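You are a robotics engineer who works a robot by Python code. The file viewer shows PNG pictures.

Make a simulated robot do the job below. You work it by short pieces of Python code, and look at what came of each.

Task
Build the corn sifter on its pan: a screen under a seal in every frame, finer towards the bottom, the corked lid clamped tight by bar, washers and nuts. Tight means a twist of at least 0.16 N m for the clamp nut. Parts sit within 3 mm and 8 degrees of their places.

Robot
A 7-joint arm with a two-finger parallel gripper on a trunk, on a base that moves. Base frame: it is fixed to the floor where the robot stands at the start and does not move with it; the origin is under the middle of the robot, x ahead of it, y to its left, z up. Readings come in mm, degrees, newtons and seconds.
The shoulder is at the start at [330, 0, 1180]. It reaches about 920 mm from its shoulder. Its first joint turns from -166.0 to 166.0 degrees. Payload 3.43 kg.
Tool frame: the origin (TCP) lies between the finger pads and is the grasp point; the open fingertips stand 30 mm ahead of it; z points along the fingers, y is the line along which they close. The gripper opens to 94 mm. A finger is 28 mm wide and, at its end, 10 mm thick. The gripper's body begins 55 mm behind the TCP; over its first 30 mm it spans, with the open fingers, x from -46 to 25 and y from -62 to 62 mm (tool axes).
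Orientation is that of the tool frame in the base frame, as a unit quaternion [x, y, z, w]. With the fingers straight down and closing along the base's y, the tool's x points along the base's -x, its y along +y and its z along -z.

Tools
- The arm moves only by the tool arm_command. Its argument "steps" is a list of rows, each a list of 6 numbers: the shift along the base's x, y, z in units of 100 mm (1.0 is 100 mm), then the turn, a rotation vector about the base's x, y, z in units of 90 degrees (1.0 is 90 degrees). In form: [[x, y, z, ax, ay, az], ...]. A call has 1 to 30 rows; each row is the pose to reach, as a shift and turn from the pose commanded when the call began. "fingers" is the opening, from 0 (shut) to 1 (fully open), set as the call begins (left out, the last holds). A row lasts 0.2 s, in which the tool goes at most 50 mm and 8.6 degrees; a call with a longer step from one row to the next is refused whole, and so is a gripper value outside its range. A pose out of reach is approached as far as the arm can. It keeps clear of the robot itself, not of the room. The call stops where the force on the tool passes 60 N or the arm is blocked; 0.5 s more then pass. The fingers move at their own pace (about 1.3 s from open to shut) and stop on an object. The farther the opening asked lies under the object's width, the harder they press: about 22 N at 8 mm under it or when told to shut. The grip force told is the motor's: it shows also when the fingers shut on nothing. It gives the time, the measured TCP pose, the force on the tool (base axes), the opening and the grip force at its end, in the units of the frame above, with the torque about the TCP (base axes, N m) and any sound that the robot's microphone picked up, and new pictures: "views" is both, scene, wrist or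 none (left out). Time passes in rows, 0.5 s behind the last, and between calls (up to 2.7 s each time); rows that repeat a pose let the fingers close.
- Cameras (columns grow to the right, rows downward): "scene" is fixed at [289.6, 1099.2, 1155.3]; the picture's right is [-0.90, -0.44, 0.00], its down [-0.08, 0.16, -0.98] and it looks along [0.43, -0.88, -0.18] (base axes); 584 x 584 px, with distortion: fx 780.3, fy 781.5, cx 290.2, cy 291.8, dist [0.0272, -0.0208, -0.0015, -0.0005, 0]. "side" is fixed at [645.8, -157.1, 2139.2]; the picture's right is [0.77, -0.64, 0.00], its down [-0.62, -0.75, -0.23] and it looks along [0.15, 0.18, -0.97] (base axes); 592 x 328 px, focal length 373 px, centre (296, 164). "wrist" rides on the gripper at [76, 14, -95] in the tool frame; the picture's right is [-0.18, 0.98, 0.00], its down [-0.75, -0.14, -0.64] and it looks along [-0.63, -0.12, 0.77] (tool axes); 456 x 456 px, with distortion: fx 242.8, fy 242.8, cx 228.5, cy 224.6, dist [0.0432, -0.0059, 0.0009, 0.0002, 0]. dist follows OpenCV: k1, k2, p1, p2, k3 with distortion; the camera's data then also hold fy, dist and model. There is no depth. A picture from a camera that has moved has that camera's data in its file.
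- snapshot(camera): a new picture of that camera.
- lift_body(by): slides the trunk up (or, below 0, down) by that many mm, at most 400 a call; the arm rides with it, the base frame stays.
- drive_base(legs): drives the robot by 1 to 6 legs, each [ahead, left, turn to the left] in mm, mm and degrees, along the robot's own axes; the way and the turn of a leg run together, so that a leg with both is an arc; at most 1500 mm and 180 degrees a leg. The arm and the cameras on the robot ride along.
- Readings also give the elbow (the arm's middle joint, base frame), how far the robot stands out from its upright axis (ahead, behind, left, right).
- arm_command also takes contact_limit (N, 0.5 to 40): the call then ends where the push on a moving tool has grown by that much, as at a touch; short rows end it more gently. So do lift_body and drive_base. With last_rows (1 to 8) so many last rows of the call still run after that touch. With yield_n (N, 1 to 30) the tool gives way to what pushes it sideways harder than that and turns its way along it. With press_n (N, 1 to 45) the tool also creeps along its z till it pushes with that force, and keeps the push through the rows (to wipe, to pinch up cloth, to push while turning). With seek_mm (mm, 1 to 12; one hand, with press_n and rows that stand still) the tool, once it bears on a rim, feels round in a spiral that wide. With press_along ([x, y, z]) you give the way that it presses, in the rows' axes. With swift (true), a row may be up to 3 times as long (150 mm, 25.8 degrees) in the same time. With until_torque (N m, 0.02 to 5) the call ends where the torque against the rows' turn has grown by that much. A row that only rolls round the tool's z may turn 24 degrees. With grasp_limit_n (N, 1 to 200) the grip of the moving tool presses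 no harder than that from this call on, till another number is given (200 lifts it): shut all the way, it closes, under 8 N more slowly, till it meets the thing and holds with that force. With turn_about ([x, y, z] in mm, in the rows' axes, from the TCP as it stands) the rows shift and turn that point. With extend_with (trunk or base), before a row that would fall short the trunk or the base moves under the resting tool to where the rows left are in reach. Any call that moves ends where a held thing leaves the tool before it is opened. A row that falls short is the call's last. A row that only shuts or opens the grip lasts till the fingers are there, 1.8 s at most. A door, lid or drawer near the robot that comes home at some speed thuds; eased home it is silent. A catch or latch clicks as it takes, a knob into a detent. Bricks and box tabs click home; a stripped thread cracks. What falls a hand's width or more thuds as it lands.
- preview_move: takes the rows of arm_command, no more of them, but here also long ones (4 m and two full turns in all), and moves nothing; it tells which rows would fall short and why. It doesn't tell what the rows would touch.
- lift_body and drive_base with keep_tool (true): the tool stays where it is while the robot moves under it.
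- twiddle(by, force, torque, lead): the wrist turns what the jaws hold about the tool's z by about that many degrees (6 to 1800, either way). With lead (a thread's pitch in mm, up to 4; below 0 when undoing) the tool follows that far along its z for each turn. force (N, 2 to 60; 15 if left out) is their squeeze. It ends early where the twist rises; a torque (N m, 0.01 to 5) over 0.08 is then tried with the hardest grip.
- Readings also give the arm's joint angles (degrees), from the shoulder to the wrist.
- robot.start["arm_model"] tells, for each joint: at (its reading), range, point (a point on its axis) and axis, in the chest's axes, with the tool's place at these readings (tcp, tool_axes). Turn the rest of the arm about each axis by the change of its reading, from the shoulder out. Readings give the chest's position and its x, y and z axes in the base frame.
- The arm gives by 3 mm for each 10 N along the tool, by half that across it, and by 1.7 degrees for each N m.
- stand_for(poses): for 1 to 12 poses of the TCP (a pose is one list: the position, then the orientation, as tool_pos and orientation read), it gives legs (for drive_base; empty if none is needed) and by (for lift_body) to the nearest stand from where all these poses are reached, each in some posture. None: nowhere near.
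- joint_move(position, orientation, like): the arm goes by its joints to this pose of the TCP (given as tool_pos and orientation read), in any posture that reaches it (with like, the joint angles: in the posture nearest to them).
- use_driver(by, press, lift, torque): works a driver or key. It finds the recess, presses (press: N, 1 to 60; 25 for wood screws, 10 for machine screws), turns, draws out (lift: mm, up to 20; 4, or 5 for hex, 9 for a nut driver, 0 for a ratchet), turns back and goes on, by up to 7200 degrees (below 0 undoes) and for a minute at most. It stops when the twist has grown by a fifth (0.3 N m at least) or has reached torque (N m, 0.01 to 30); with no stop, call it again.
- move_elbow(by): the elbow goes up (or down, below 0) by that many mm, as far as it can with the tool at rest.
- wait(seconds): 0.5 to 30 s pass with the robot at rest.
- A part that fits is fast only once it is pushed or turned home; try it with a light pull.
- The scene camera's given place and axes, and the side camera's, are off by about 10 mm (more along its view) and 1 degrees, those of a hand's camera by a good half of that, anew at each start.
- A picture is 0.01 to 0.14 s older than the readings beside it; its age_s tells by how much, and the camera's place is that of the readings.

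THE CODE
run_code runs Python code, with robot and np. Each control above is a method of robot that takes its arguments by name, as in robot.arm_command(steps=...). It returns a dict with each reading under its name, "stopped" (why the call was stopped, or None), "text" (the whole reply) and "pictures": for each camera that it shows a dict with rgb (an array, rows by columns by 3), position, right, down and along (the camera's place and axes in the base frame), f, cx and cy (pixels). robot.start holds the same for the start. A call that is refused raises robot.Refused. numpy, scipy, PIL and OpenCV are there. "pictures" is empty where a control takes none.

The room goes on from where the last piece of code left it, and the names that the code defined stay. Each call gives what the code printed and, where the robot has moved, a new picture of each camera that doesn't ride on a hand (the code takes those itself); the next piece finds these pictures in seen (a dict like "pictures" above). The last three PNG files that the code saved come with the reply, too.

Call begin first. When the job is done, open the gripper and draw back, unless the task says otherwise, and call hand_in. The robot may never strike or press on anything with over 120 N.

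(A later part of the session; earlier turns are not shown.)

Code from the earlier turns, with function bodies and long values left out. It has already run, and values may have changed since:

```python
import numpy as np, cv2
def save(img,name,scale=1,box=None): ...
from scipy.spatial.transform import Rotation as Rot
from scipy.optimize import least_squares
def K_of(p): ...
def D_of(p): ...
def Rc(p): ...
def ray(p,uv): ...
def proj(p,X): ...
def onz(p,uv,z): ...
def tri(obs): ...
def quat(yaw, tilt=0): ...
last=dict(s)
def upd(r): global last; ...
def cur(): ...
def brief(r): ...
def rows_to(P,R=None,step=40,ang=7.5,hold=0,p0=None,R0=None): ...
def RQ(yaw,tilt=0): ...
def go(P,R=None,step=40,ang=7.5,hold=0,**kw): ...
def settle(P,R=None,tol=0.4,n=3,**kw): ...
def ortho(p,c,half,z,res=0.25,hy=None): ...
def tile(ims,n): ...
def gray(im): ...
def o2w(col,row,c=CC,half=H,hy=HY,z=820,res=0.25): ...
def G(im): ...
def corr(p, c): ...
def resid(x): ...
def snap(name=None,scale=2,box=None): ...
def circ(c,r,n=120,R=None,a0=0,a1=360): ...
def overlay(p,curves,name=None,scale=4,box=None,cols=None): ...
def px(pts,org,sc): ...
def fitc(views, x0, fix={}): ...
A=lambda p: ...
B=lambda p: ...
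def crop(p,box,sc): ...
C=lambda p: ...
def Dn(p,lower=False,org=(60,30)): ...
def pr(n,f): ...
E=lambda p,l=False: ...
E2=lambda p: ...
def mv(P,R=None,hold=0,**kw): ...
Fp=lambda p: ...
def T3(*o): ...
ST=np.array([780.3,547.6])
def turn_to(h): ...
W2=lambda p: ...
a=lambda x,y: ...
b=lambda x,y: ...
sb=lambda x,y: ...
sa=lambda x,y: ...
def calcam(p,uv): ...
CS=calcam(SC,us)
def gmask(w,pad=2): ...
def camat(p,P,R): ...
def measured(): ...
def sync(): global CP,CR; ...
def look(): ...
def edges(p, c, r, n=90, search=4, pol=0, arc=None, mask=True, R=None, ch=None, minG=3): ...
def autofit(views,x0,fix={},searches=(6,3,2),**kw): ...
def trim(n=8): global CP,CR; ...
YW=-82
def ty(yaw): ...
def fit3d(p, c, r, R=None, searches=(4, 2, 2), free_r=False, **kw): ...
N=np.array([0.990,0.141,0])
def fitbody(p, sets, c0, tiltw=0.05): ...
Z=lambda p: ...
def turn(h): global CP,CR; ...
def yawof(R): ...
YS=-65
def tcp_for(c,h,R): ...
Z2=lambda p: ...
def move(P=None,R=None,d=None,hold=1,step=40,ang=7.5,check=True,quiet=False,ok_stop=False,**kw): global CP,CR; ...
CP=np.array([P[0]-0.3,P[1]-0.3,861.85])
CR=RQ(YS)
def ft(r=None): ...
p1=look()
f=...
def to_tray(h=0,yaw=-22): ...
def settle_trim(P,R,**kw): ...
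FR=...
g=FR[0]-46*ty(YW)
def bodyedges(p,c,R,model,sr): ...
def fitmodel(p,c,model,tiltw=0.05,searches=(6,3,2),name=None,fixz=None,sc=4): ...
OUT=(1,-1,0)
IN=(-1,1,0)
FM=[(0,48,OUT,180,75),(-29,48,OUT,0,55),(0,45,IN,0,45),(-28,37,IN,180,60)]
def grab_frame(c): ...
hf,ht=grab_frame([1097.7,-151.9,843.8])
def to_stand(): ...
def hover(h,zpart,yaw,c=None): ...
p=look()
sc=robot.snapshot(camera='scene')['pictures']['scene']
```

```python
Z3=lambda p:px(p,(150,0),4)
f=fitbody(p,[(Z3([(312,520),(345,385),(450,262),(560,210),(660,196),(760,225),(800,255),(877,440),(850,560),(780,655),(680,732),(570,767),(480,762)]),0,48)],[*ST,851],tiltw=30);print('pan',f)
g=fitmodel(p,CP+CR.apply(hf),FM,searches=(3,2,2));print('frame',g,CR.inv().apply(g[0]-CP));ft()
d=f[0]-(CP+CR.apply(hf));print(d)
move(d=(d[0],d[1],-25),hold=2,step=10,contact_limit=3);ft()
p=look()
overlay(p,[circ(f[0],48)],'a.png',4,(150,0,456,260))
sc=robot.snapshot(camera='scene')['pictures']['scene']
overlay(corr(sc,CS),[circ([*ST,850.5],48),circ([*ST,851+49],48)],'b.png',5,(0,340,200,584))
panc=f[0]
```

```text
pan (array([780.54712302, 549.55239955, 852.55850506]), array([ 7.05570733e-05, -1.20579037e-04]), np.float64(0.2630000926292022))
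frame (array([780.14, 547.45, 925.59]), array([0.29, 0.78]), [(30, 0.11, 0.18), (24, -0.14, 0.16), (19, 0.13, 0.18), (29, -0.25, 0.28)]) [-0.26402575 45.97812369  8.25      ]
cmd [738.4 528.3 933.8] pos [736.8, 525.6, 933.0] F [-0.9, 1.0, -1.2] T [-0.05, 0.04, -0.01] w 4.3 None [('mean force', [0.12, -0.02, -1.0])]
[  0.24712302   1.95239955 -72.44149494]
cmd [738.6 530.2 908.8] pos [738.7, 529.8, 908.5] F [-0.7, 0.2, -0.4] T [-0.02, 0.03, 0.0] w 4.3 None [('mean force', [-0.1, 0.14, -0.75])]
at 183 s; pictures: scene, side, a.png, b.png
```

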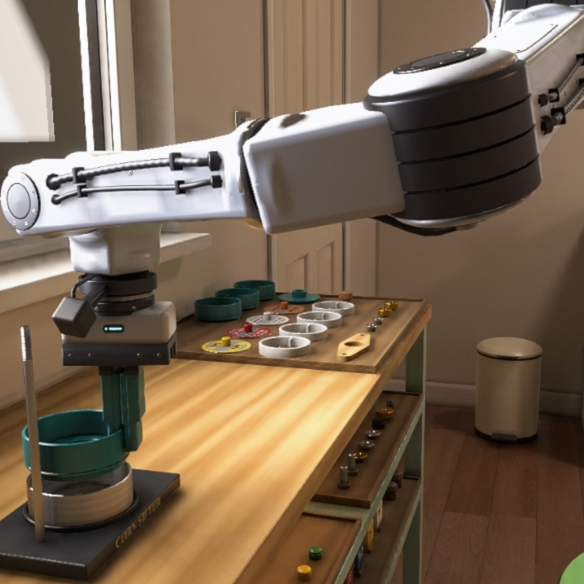

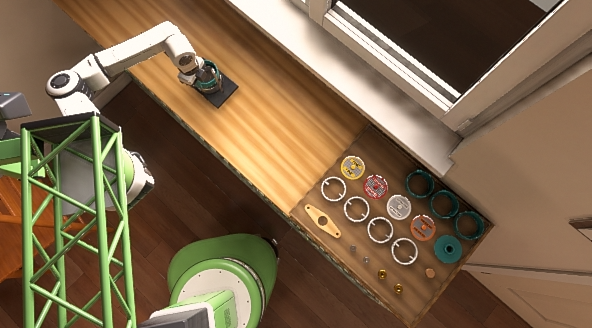

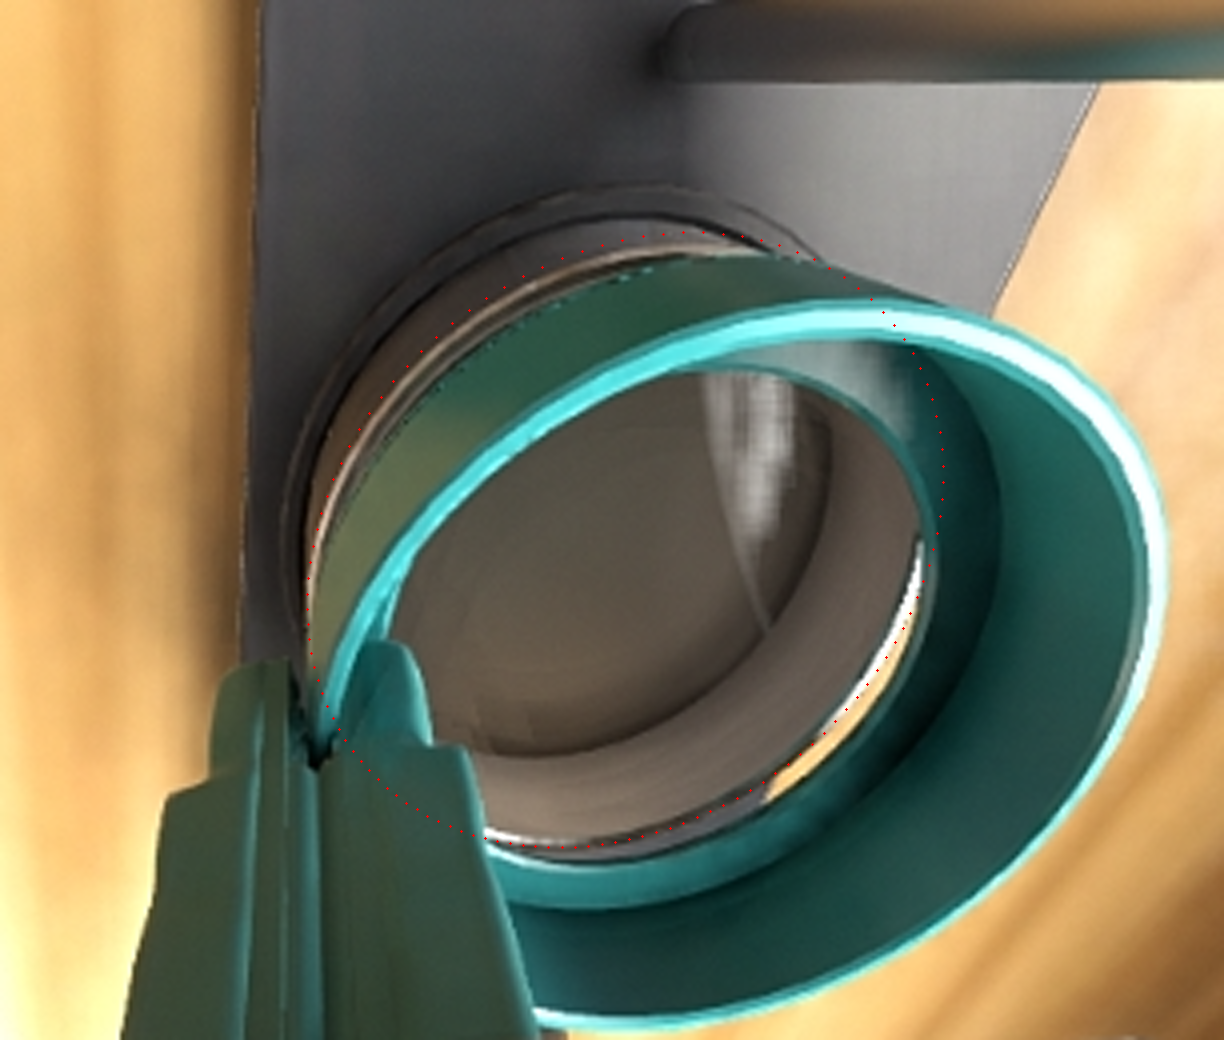

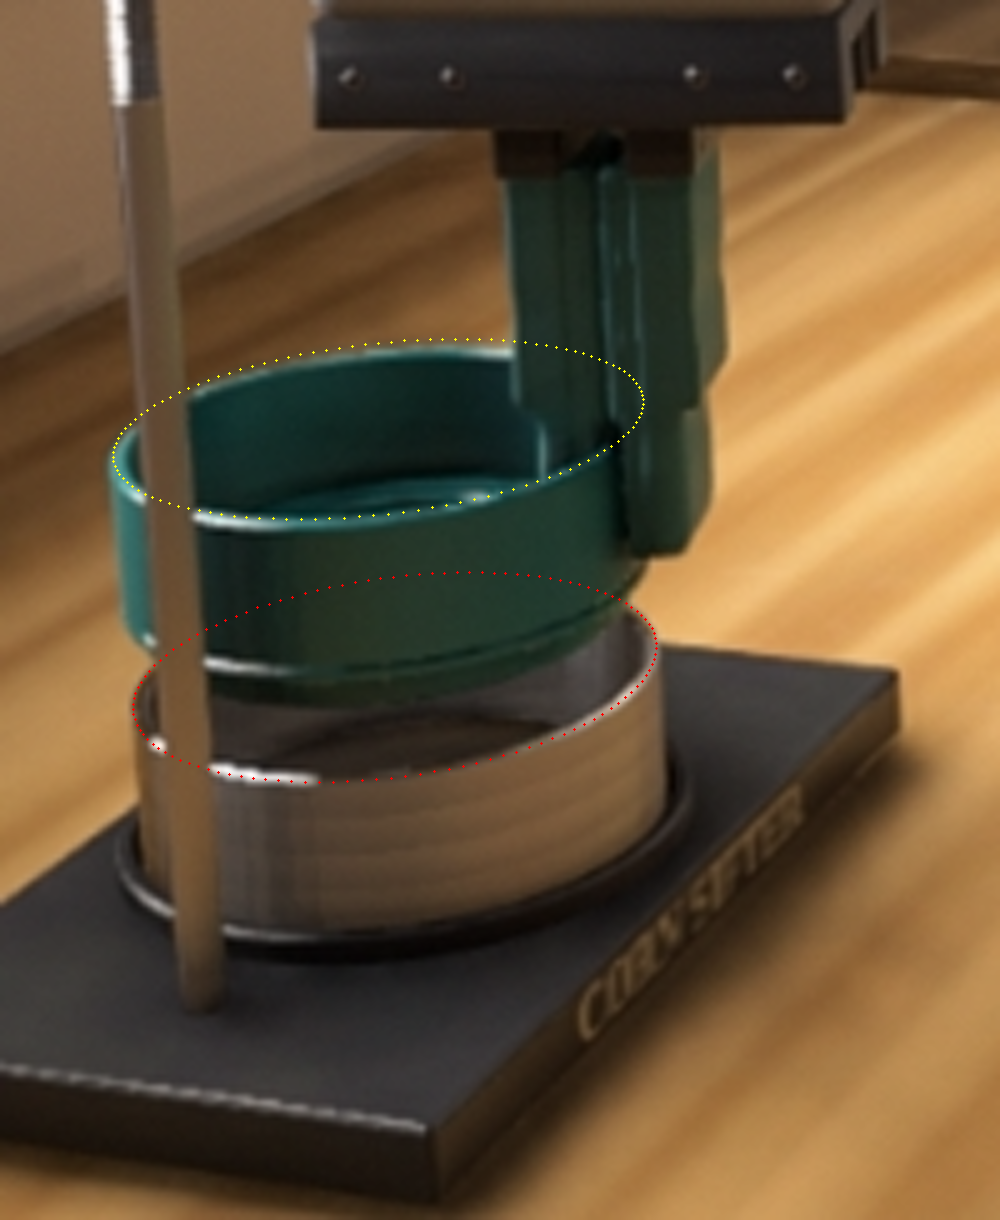

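```python
f=fitbody(p,[(Z3([(308,600),(335,485),(420,370),(540,283),(690,241),(916,600),(870,680),(820,735),(700,812),(600,848),(520,848)]),0,48)],[*ST,851],tiltw=30);print('pan',f)
d=f[0]-(CP+CR.apply(hf));print(d)
move(d=(d[0]*0.9,d[1]*0.9,-8),hold=2,step=4,contact_limit=3);ft()
p=look()
overlay(p,[circ(f[0],48)],'a.png',4,(150,0,456,260))
sc=robot.snapshot(camera='scene')['pictures']['scene']
overlay(corr(sc,CS),[circ([*ST,850.5],48),circ([*ST,851+41],48)],'b.png',5,(0,340,200,584))
```

```text
pan (array([781.12939908, 548.26587504, 851.66092849]), array([8.43890323e-05, 1.01656653e-04]), np.float64(0.3210679009867338))
[  0.58227606  -1.28652451 -48.33907151]
cmd [739.1 529.1 900.8] pos [738.2, 529.8, 901.7] F [-0.4, 0.3, -0.9] T [-0.06, 0.04, 0.02] w 4.3 None [('mean force', [0.19, -0.29, -1.51])]
at 184 s; pictures: scene, side, a.png, b.png
```

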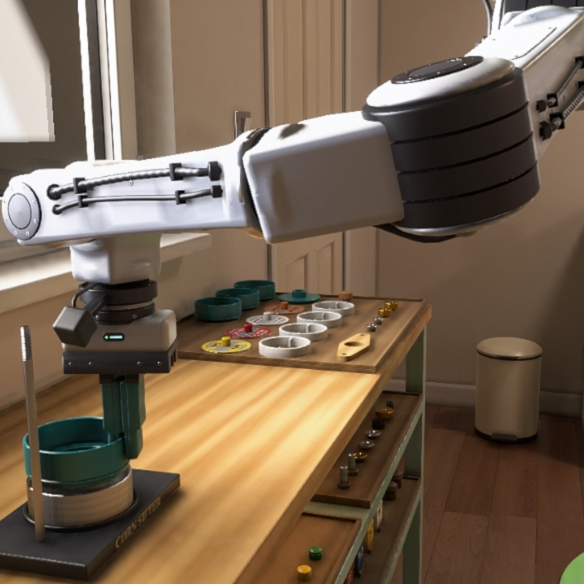

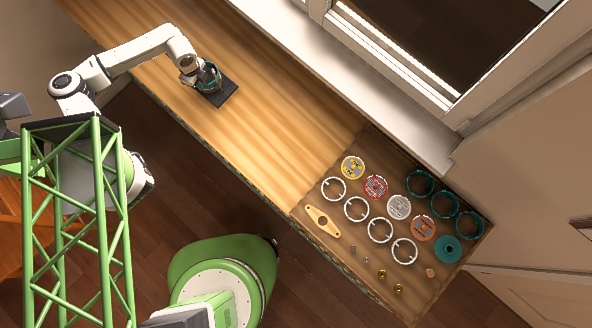

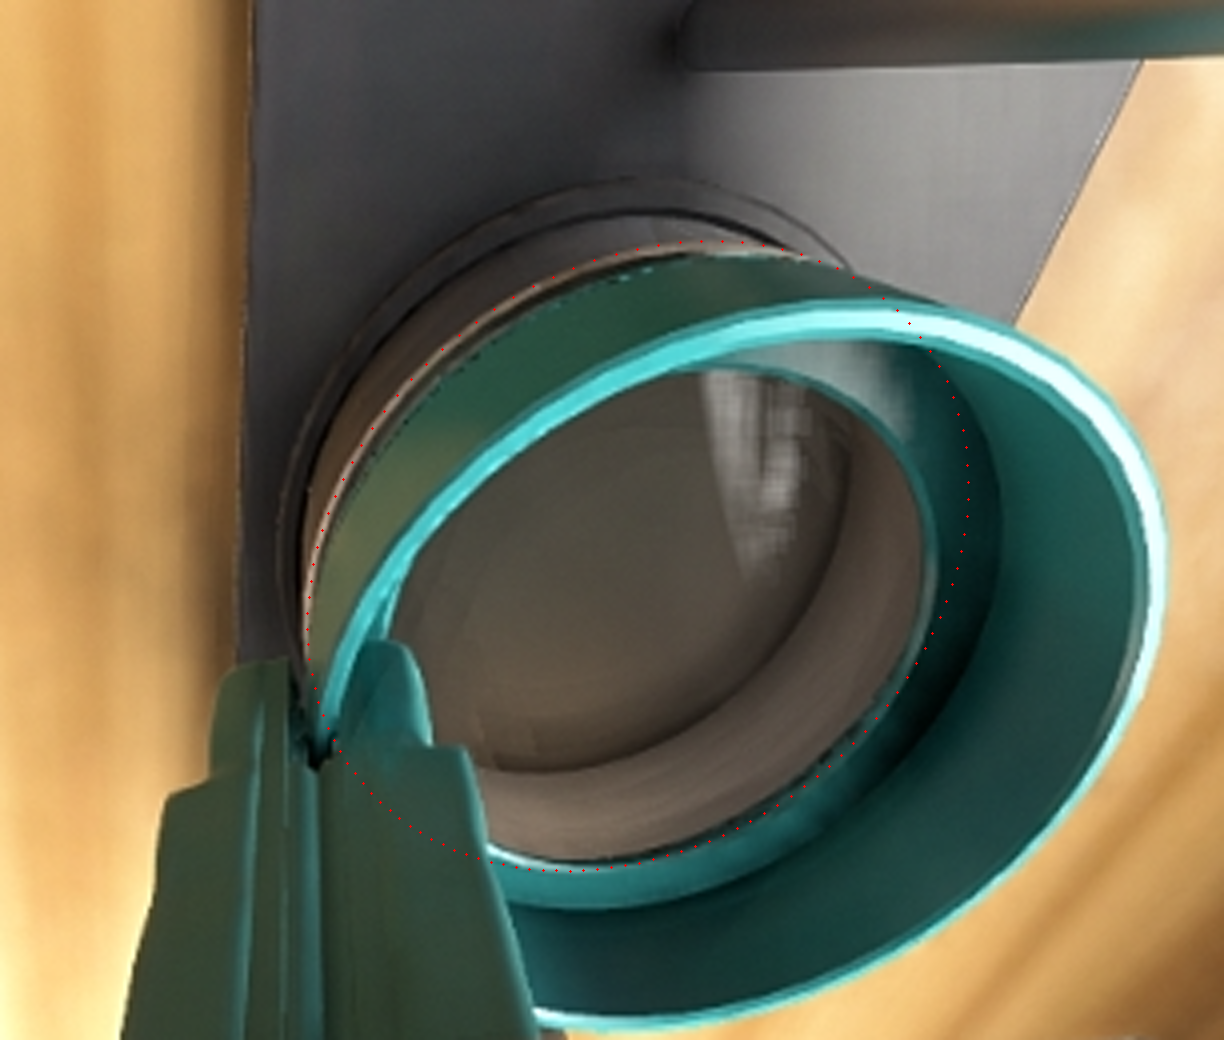

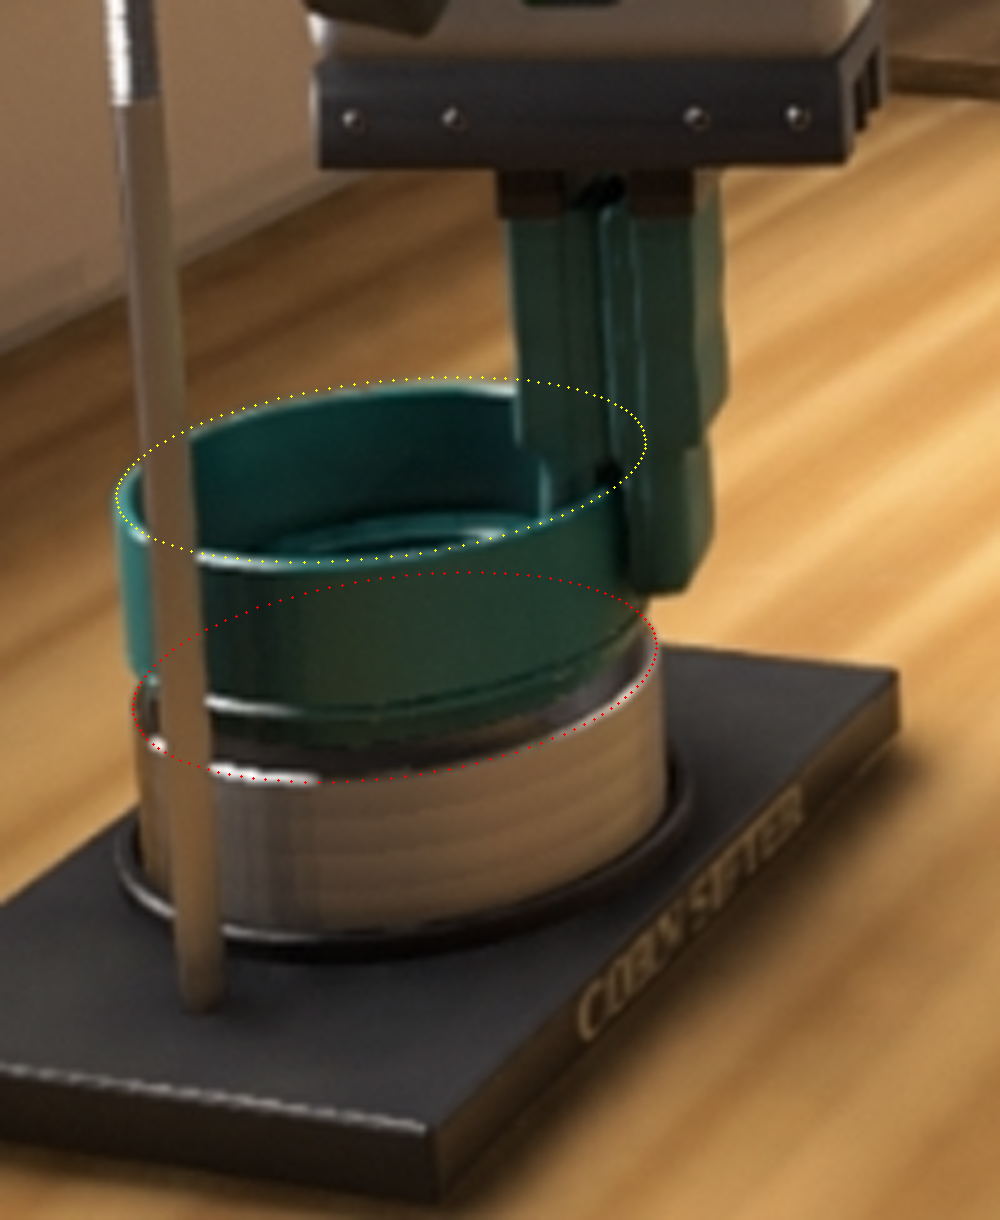

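```python
r=move(d=(-0.2,0,-16),hold=1,step=1.5,contact_limit=3,ok_stop=True,check=False);ft()
r=move(d=(0,0,-1.2),hold=4);ft()
sc=robot.snapshot(camera='scene')['pictures']['scene']
overlay(corr(sc,CS),[circ([*ST,850.5],48),circ([*ST,880],48)],'b.png',5,(0,340,200,584))
```

```text
cmd [739.  529.1 890.7] pos [739.7, 528.5, 890.5] F [0.3, 0.3, -1.6] T [-0.02, 0.04, 0.01] w 4.3 stopped in row 8: the force on the tool  [('stopped in row 8', "the force on the tool changed by as much as was asked; the commanded pose now lies on the row's line, as far along as the tool got")]
cmd [739.  529.1 889.5] pos [739.4, 528.9, 891.7] F [-1.3, 1.6, 0.6] T [-0.07, -0.01, 0.06] w 4.3 None [('mean force', [-0.57, 0.64, 0.65])]
at 187 s; pictures: scene, side, b.png
```

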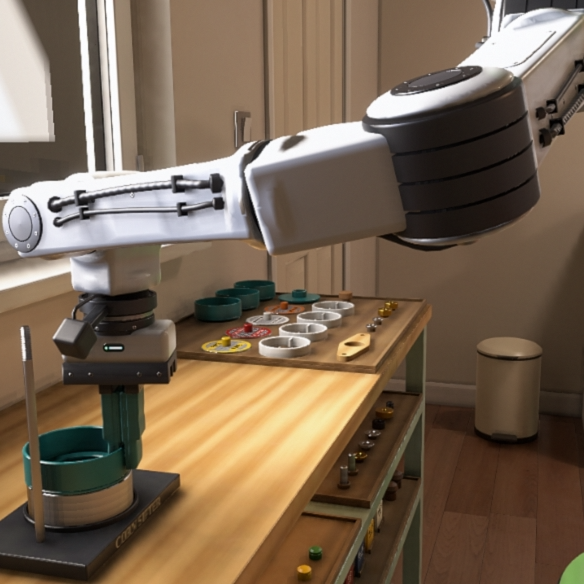

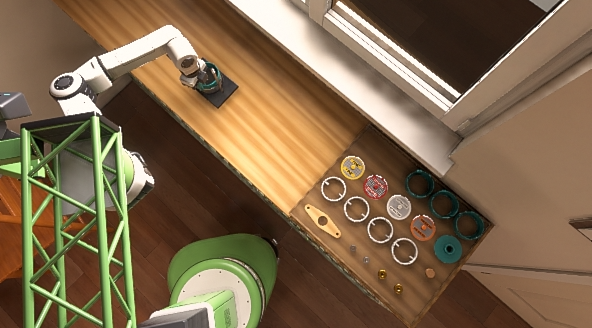

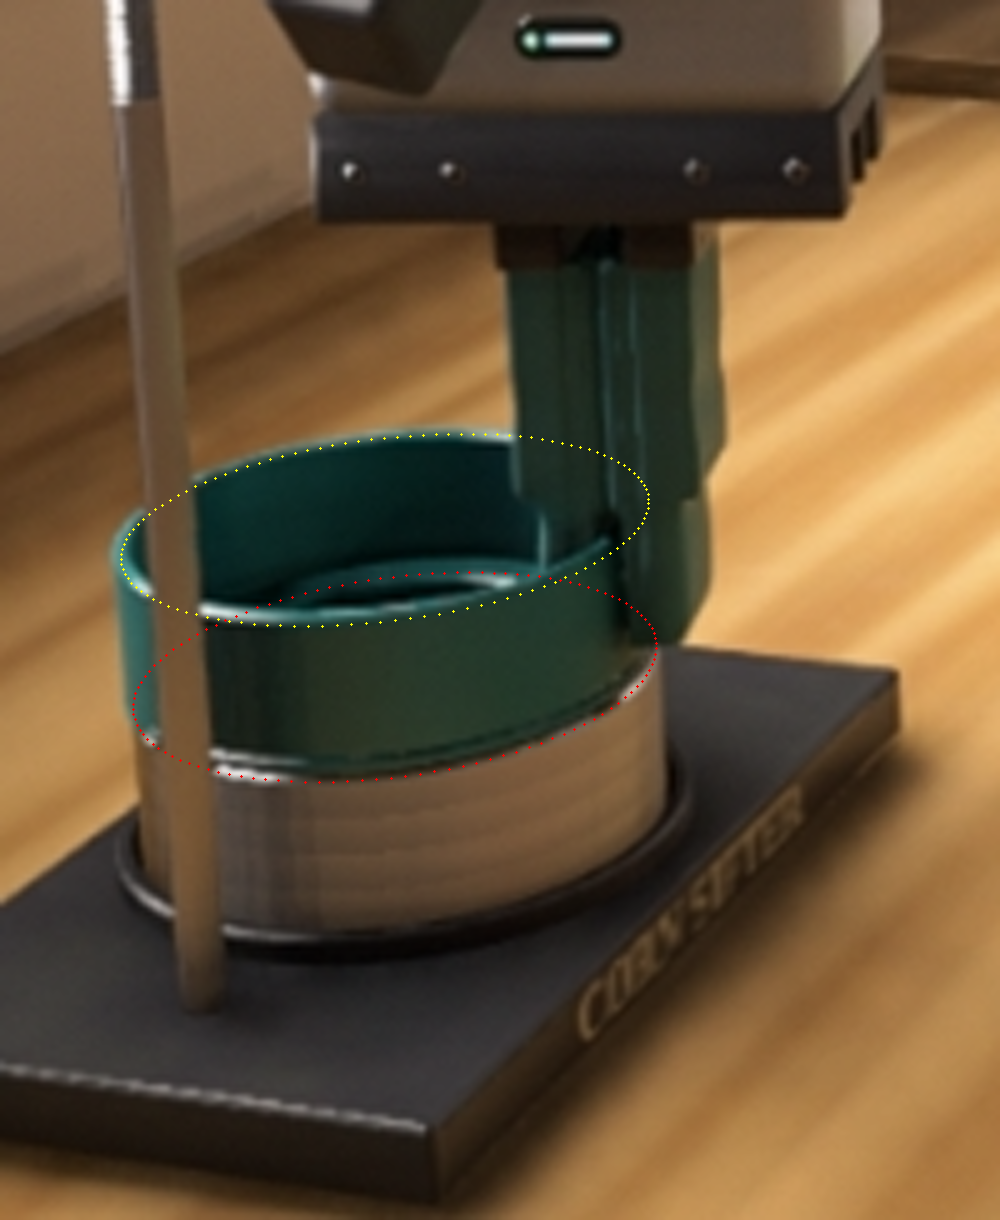

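```python
r=move(d=(-0.8,0.2,0),hold=4);ft()
r=move(d=(0,0,-1),hold=4);ft()
r=move(d=(0,0,-1),hold=4);ft()
sc=robot.snapshot(camera='scene')['pictures']['scene']
overlay(corr(sc,CS),[circ([*ST,880.5],48)],'b.png',6,(0,400,200,584))
```

```text
cmd [738.2 529.3 889.5] pos [738.6, 529.3, 890.4] F [0.3, 0.5, 0.5] T [-0.03, -0.08, 0.04] w 4.3 None [('mean force', [0.49, 0.49, 0.84])]
cmd [738.2 529.3 888.5] pos [738.6, 529.4, 890.3] F [-0.7, 0.2, 3.0] T [-0.02, -0.1, 0.0] w 4.3 None [('mean force', [-0.57, 0.07, 3.14])]
cmd [738.2 529.3 887.5] pos [738.5, 529.3, 890.2] F [1.6, 0.9, 6.4] T [-0.02, -0.09, 0.01] w 4.3 None [('mean force', [1.01, 0.98, 5.5])]
at 190 s; pictures: scene, side, b.png
```

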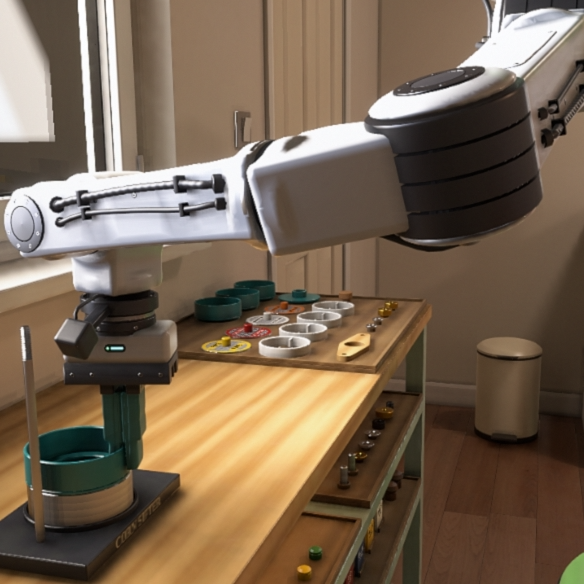

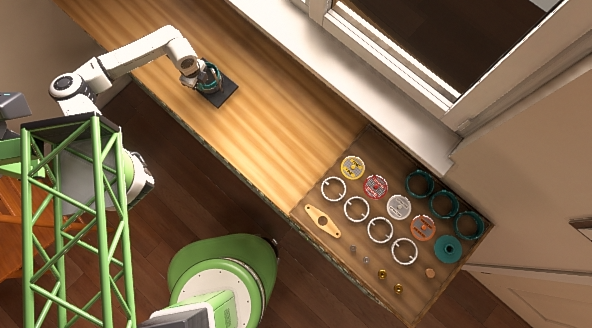

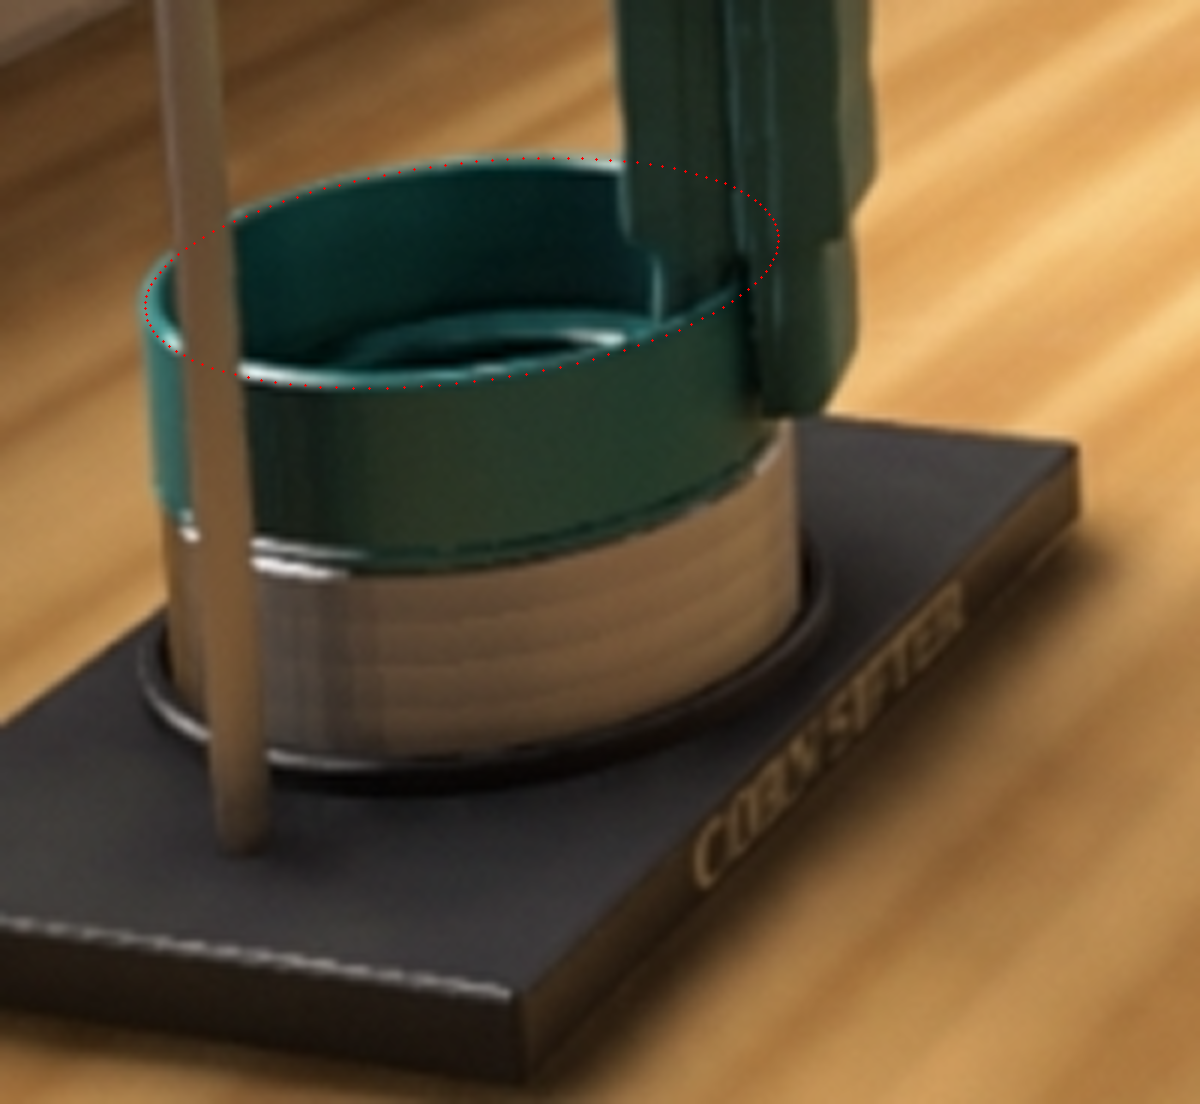

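```python
r=move(d=(0,0,3),hold=2);ft()
r=move(d=(-0.8,-0.3,0),hold=3);ft()
r=move(d=(0,0,-1),hold=3);ft()
move(fingers=0.17,hold=5);ft()
move(d=(0,0,32),step=10,hold=2,contact_limit=3)
p1=look()
FM2=[(0,48,OUT,180,75),(-29,48,OUT,0,55),(-28,37,IN,180,60)]
print(fitmodel(p1,[*ST,881],FM,tiltw=0.1,searches=(4,2,2),name='a.png'))
sc=robot.snapshot(camera='scene')['pictures']['scene']
overlay(corr(sc,CS),[circ([*ST,880.5],48)],'b.png',6,(0,400,200,584))
```

```text
cmd [738.2 529.3 890.5] pos [737.9, 529.7, 890.7] F [-0.3, 0.1, -0.6] T [-0.1, 0.01, -0.05] w 4.3 None [('mean force', [0.38, 0.47, -0.21])]
cmd [737.4 529.  890.5] pos [738.1, 529.8, 890.8] F [0.8, -0.4, -2.1] T [0.01, 0.04, 0.04] w 4.3 None [('mean force', [0.12, -0.38, -1.0])]
cmd [737.4 529.  889.5] pos [737.4, 529.6, 890.6] F [-1.1, -0.6, 0.3] T [-0.07, -0.01, 0.02] w 4.3 None [('mean force', [0.85, 0.24, 0.32])]
cmd [737.4 529.  889.5] pos [737.4, 529.8, 890.3] F [-0.2, -0.1, 0.5] T [0.04, 0.06, 0.01] w 16.5 None [('mean force', [0.02, -0.02, 0.22])]
(array([779.74, 547.55, 882.79]), array([-0.19,  0.72]), [(26, -0.05, 0.06), (25, 0.05, 0.07), (20, -0.07, 0.21), (23, 0.13, 0.14)])
at 197 s; pictures: scene, side, a.png, b.png
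```

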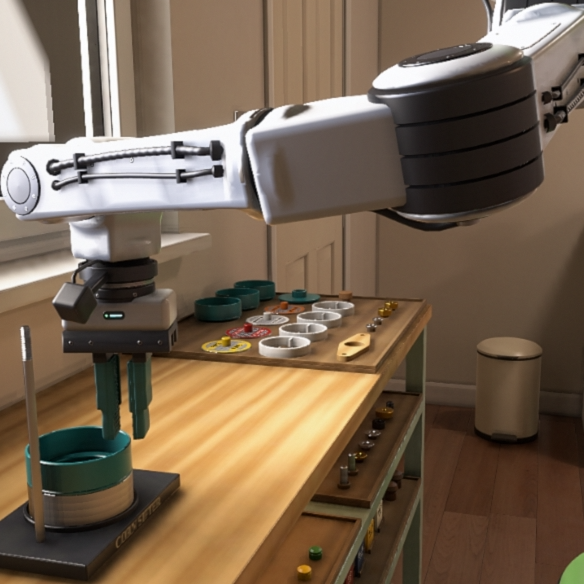

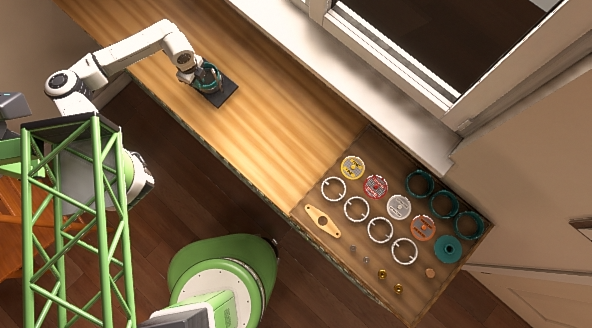

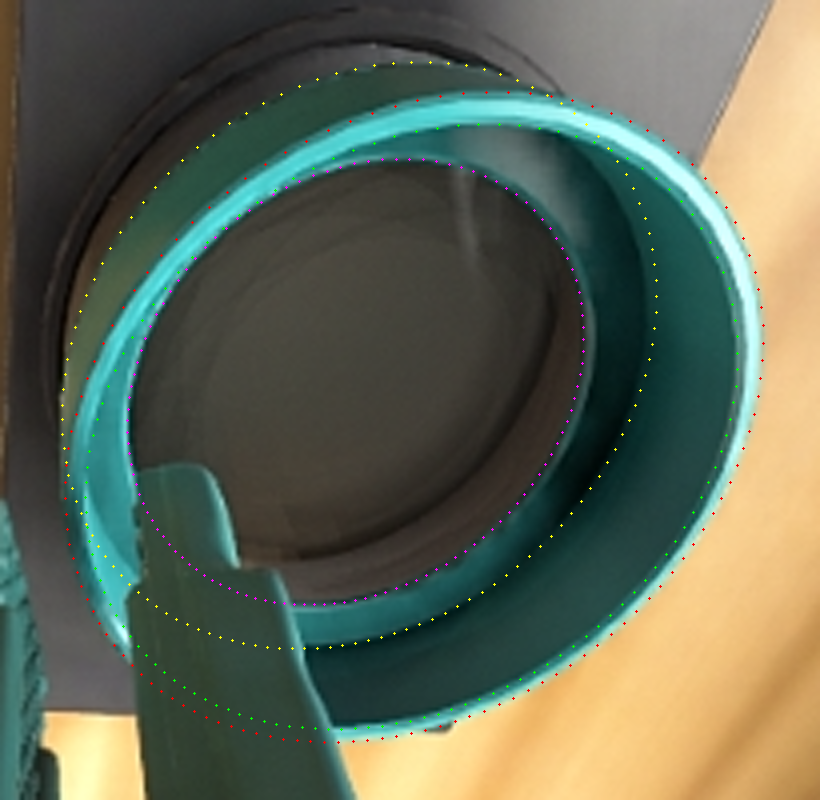

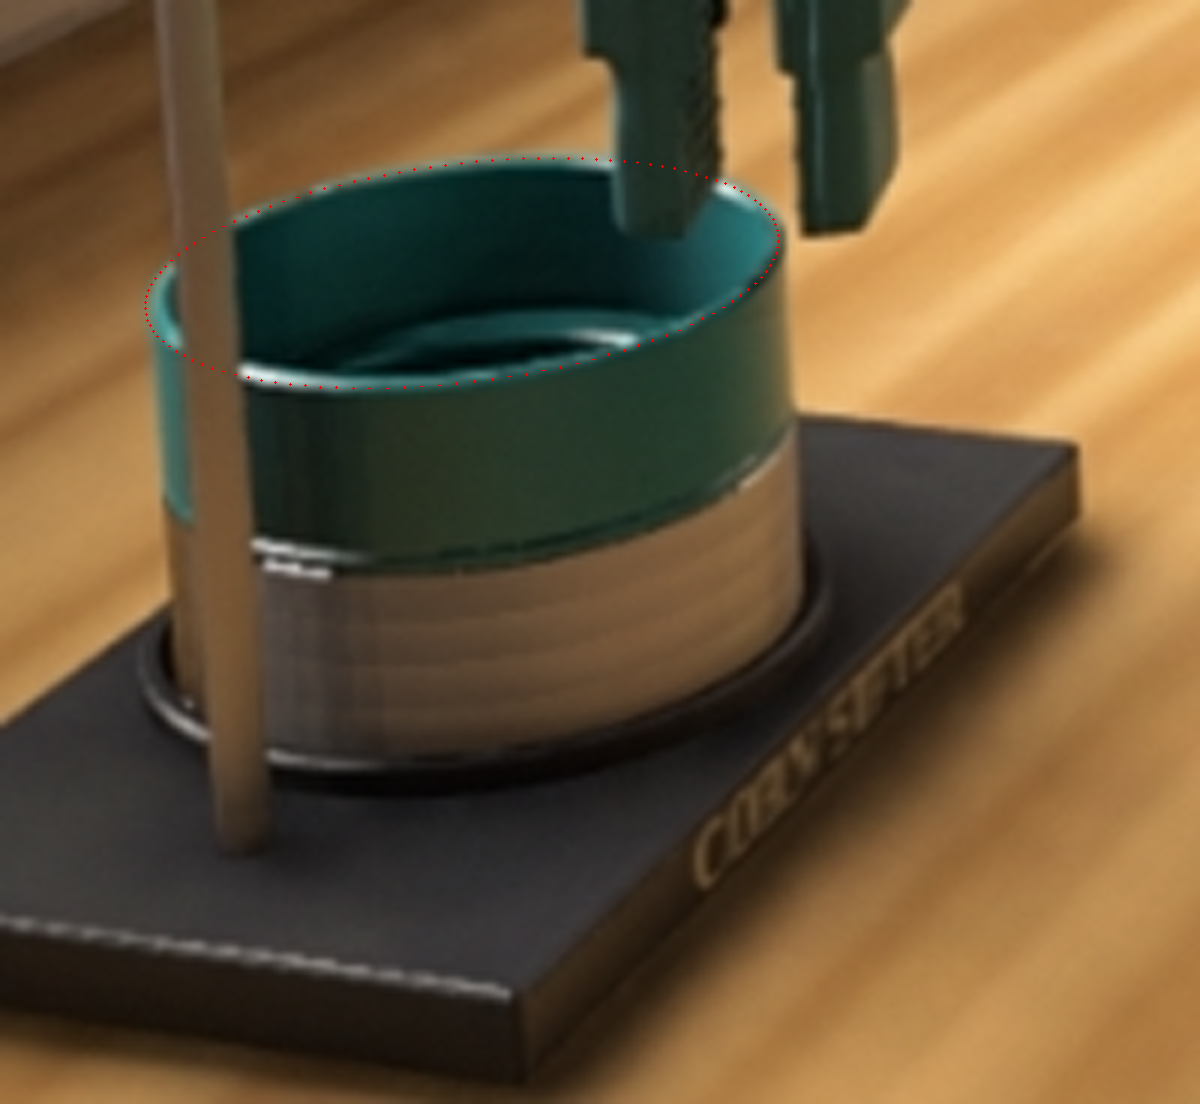

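```python
SCR={'white':([1006.1,-273.4],(-.33,-.33,-.33)),'yellow':([976.4,-58.8],(-.5,-.5,0.3)),'orange':([1021.3,-381.5],(-.7,0,0.3)),'red':([991.3,-166.4],(-.6,.3,.3))}
to_tray(0,yaw=40)
c=SCR['white'][0]
move([c[0],c[1],930],RQ(8),fingers=0.38,hold=0)
print(settle_trim([c[0],c[1],880],RQ(8)))
p=look()
SM=lambda ch:[(0,43.5,ch,0,180)]
print(autofit([p],[*c,811,43.5],{2:811},ch=SCR['white'][1]))
print(fitmodel(p,[*c,811],SM(SCR['white'][1]),tiltw=30,name='a.png',sc=5))
```

```text
[-0.08 -0.05 -0.78  0.23  0.02  0.02]
(array([1005.26818278, -273.07018637,  811.        ,   43.6891008 ]), np.float64(0.33322980442752337), 65)
(array([1005.03, -273.02,  811.61]), array([0., 0.]), [(61, -0.02, 0.25)])
at 209 s; pictures: scene, side, a.png
```

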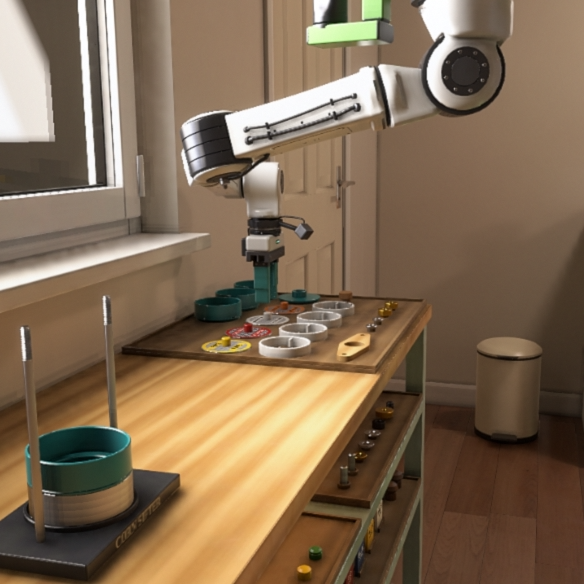

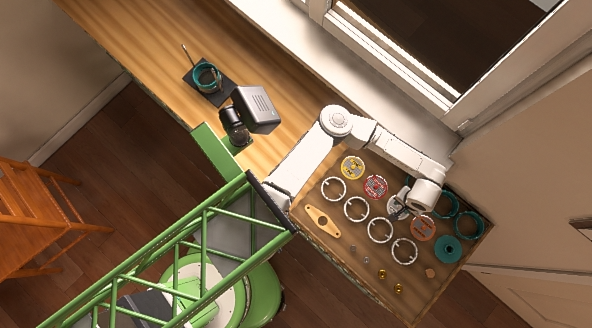

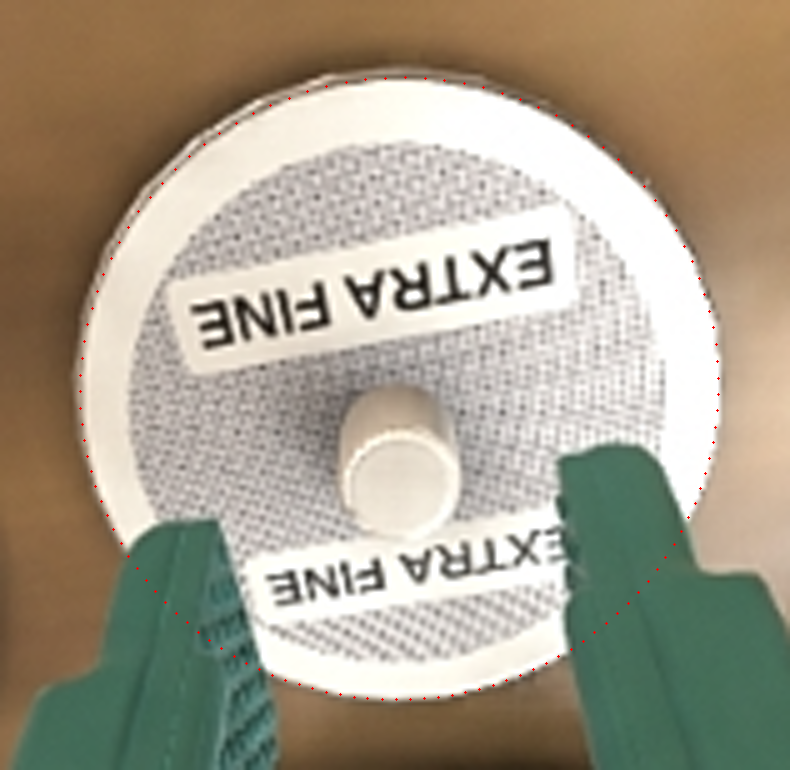

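```python
print(autofit([p],[1005.2,-273,811,37],{2:811},ch=(.33,.33,.33),searches=(3,2,2)))
def grab_screen(name,c,SMm):
    move([c[0],c[1],844.5],hold=2,contact_limit=4,step=10)
    f=fitmodel(look(),[*c,811],SMm,tiltw=30,searches=(4,2,2));print('down',f)
    if np.linalg.norm(f[0][:2]-CP[:2])>3: raise Exception('fit far off')
    move([f[0][0],f[0][1],CP[2]],hold=1)
    move(fingers=0,hold=7);ft()
    if not 10<last['grip_width']<20: raise Exception('grip')
    h=CR.inv().apply(f[0]-CP)
    move(d=(0,0,10),step=5,hold=0)
    move(d=(0,0,70),hold=3);ft()
    p=look();f=fitmodel(p,CP+CR.apply(h),SMm,searches=(4,2,2),name='a.png');print('held',f,h.round(2),CR.inv().apply(f[0]-CP).round(2))
    return CR.inv().apply(f[0]-CP),CR.inv().apply([*f[1],0])
SMw=[(0,43.5,(-.33,-.33,-.33),0,180),(0,36.3,(.33,.33,.33),0,180)]
hs,ht=grab_screen('white',[1005.1,-273.0],SMw)
```

```text
(array([1004.9888467 , -273.40239865,  811.        ,   36.74810341]), np.float64(0.15031082484433148), 65)
down (array([1003.62, -272.01,  812.25]), array([0., 0.]), [(51, -0.11, 0.25), (52, 0.07, 0.11)])
cmd [1003.6 -272.   844.5] pos [1003.8, -273.2, 845.4] F [0.2, 0.7, 0.4] T [-0.03, 0.05, 0.01] w 14.7 None [('mean force', [-0.04, 0.03, 0.0])]
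cmd [1003.6 -272.   924.5] pos [1002.6, -273.6, 924.5] F [-0.2, 1.4, -0.9] T [0.0, -0.03, -0.02] w 14.7 None [('mean force', [-0.06, 0.19, 0.31])]
held (array([1004.69, -271.43,  891.81]), array([1.32, 0.04]), [(56, -0.12, 0.41), (49, 0.23, 0.3)]) [ 0.    0.   32.25] [-1.14  0.43 32.69]
at 216 s; pictures: scene, side, a.png
```

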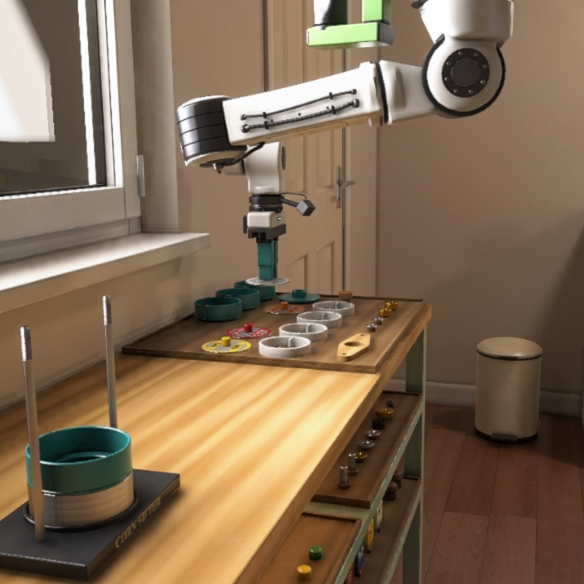

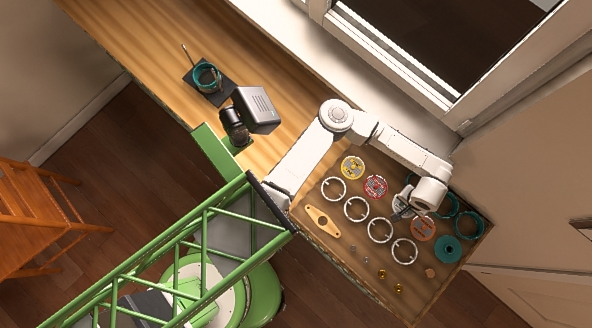

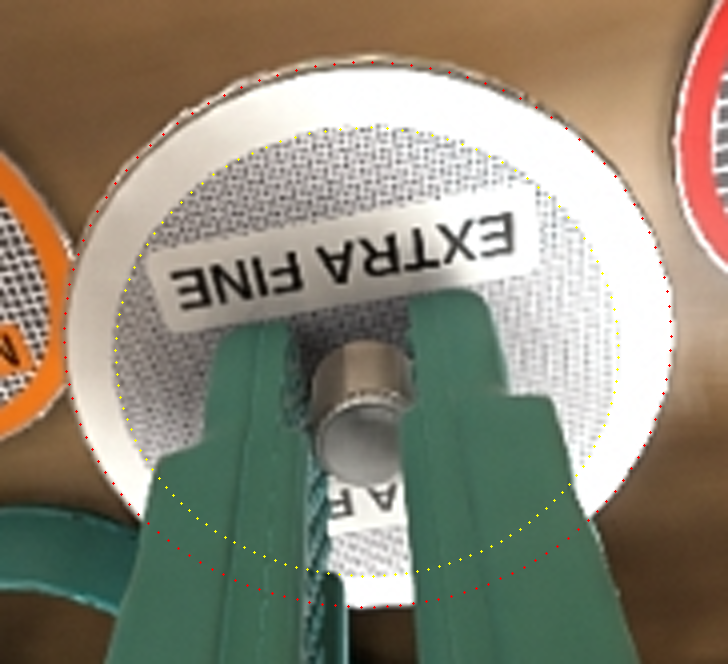

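```python
SMw=[(0,36.75,(.33,.33,.33),0,180)]
def heldfit(h,model,p=None,tiltw=0.3,**kw):
    p=p or look();f=fitmodel(p,CP+CR.apply(h),model,searches=(3,2,2),tiltw=tiltw,**kw);hh=CR.inv().apply(f[0]-CP);print('held',hh.round(2),f[1],f[2]);return hh
hs=heldfit(hs,SMw,tiltw=30);heldfit(hs,SMw)
to_stand()
YC=75
print(hover(hs,1000,YC));ft()
p=look()
FM3=[(0,48,OUT,180,100),(-29,48,OUT,0,55)]
overlay(p,[circ([*ST,881],48),circ([768.6,614.6,1010.3],4,20),circ([791.8,480.5,1010.3],4,20)],'a.png',3,(0,0,456,330))
```

```text
held [-1.59  0.28 33.45] [0. 0.] [(50, 0.0, 0.11)]
held [-1.64  0.06 35.19] [-0.44  2.8 ] [(50, 0.01, 0.14)]
[-0.36  1.49 -2.05  0.25  0.05  0.14]
cmd [ 780.2  546.  1033.4] pos [779.2, 545.0, 1034.9] F [0.4, -0.8, 0.3] T [0.01, -0.01, -0.02] w 14.7 None [('mean force', [0.36, -0.51, -0.3])]
at 227 s; pictures: scene, side, a.png
```

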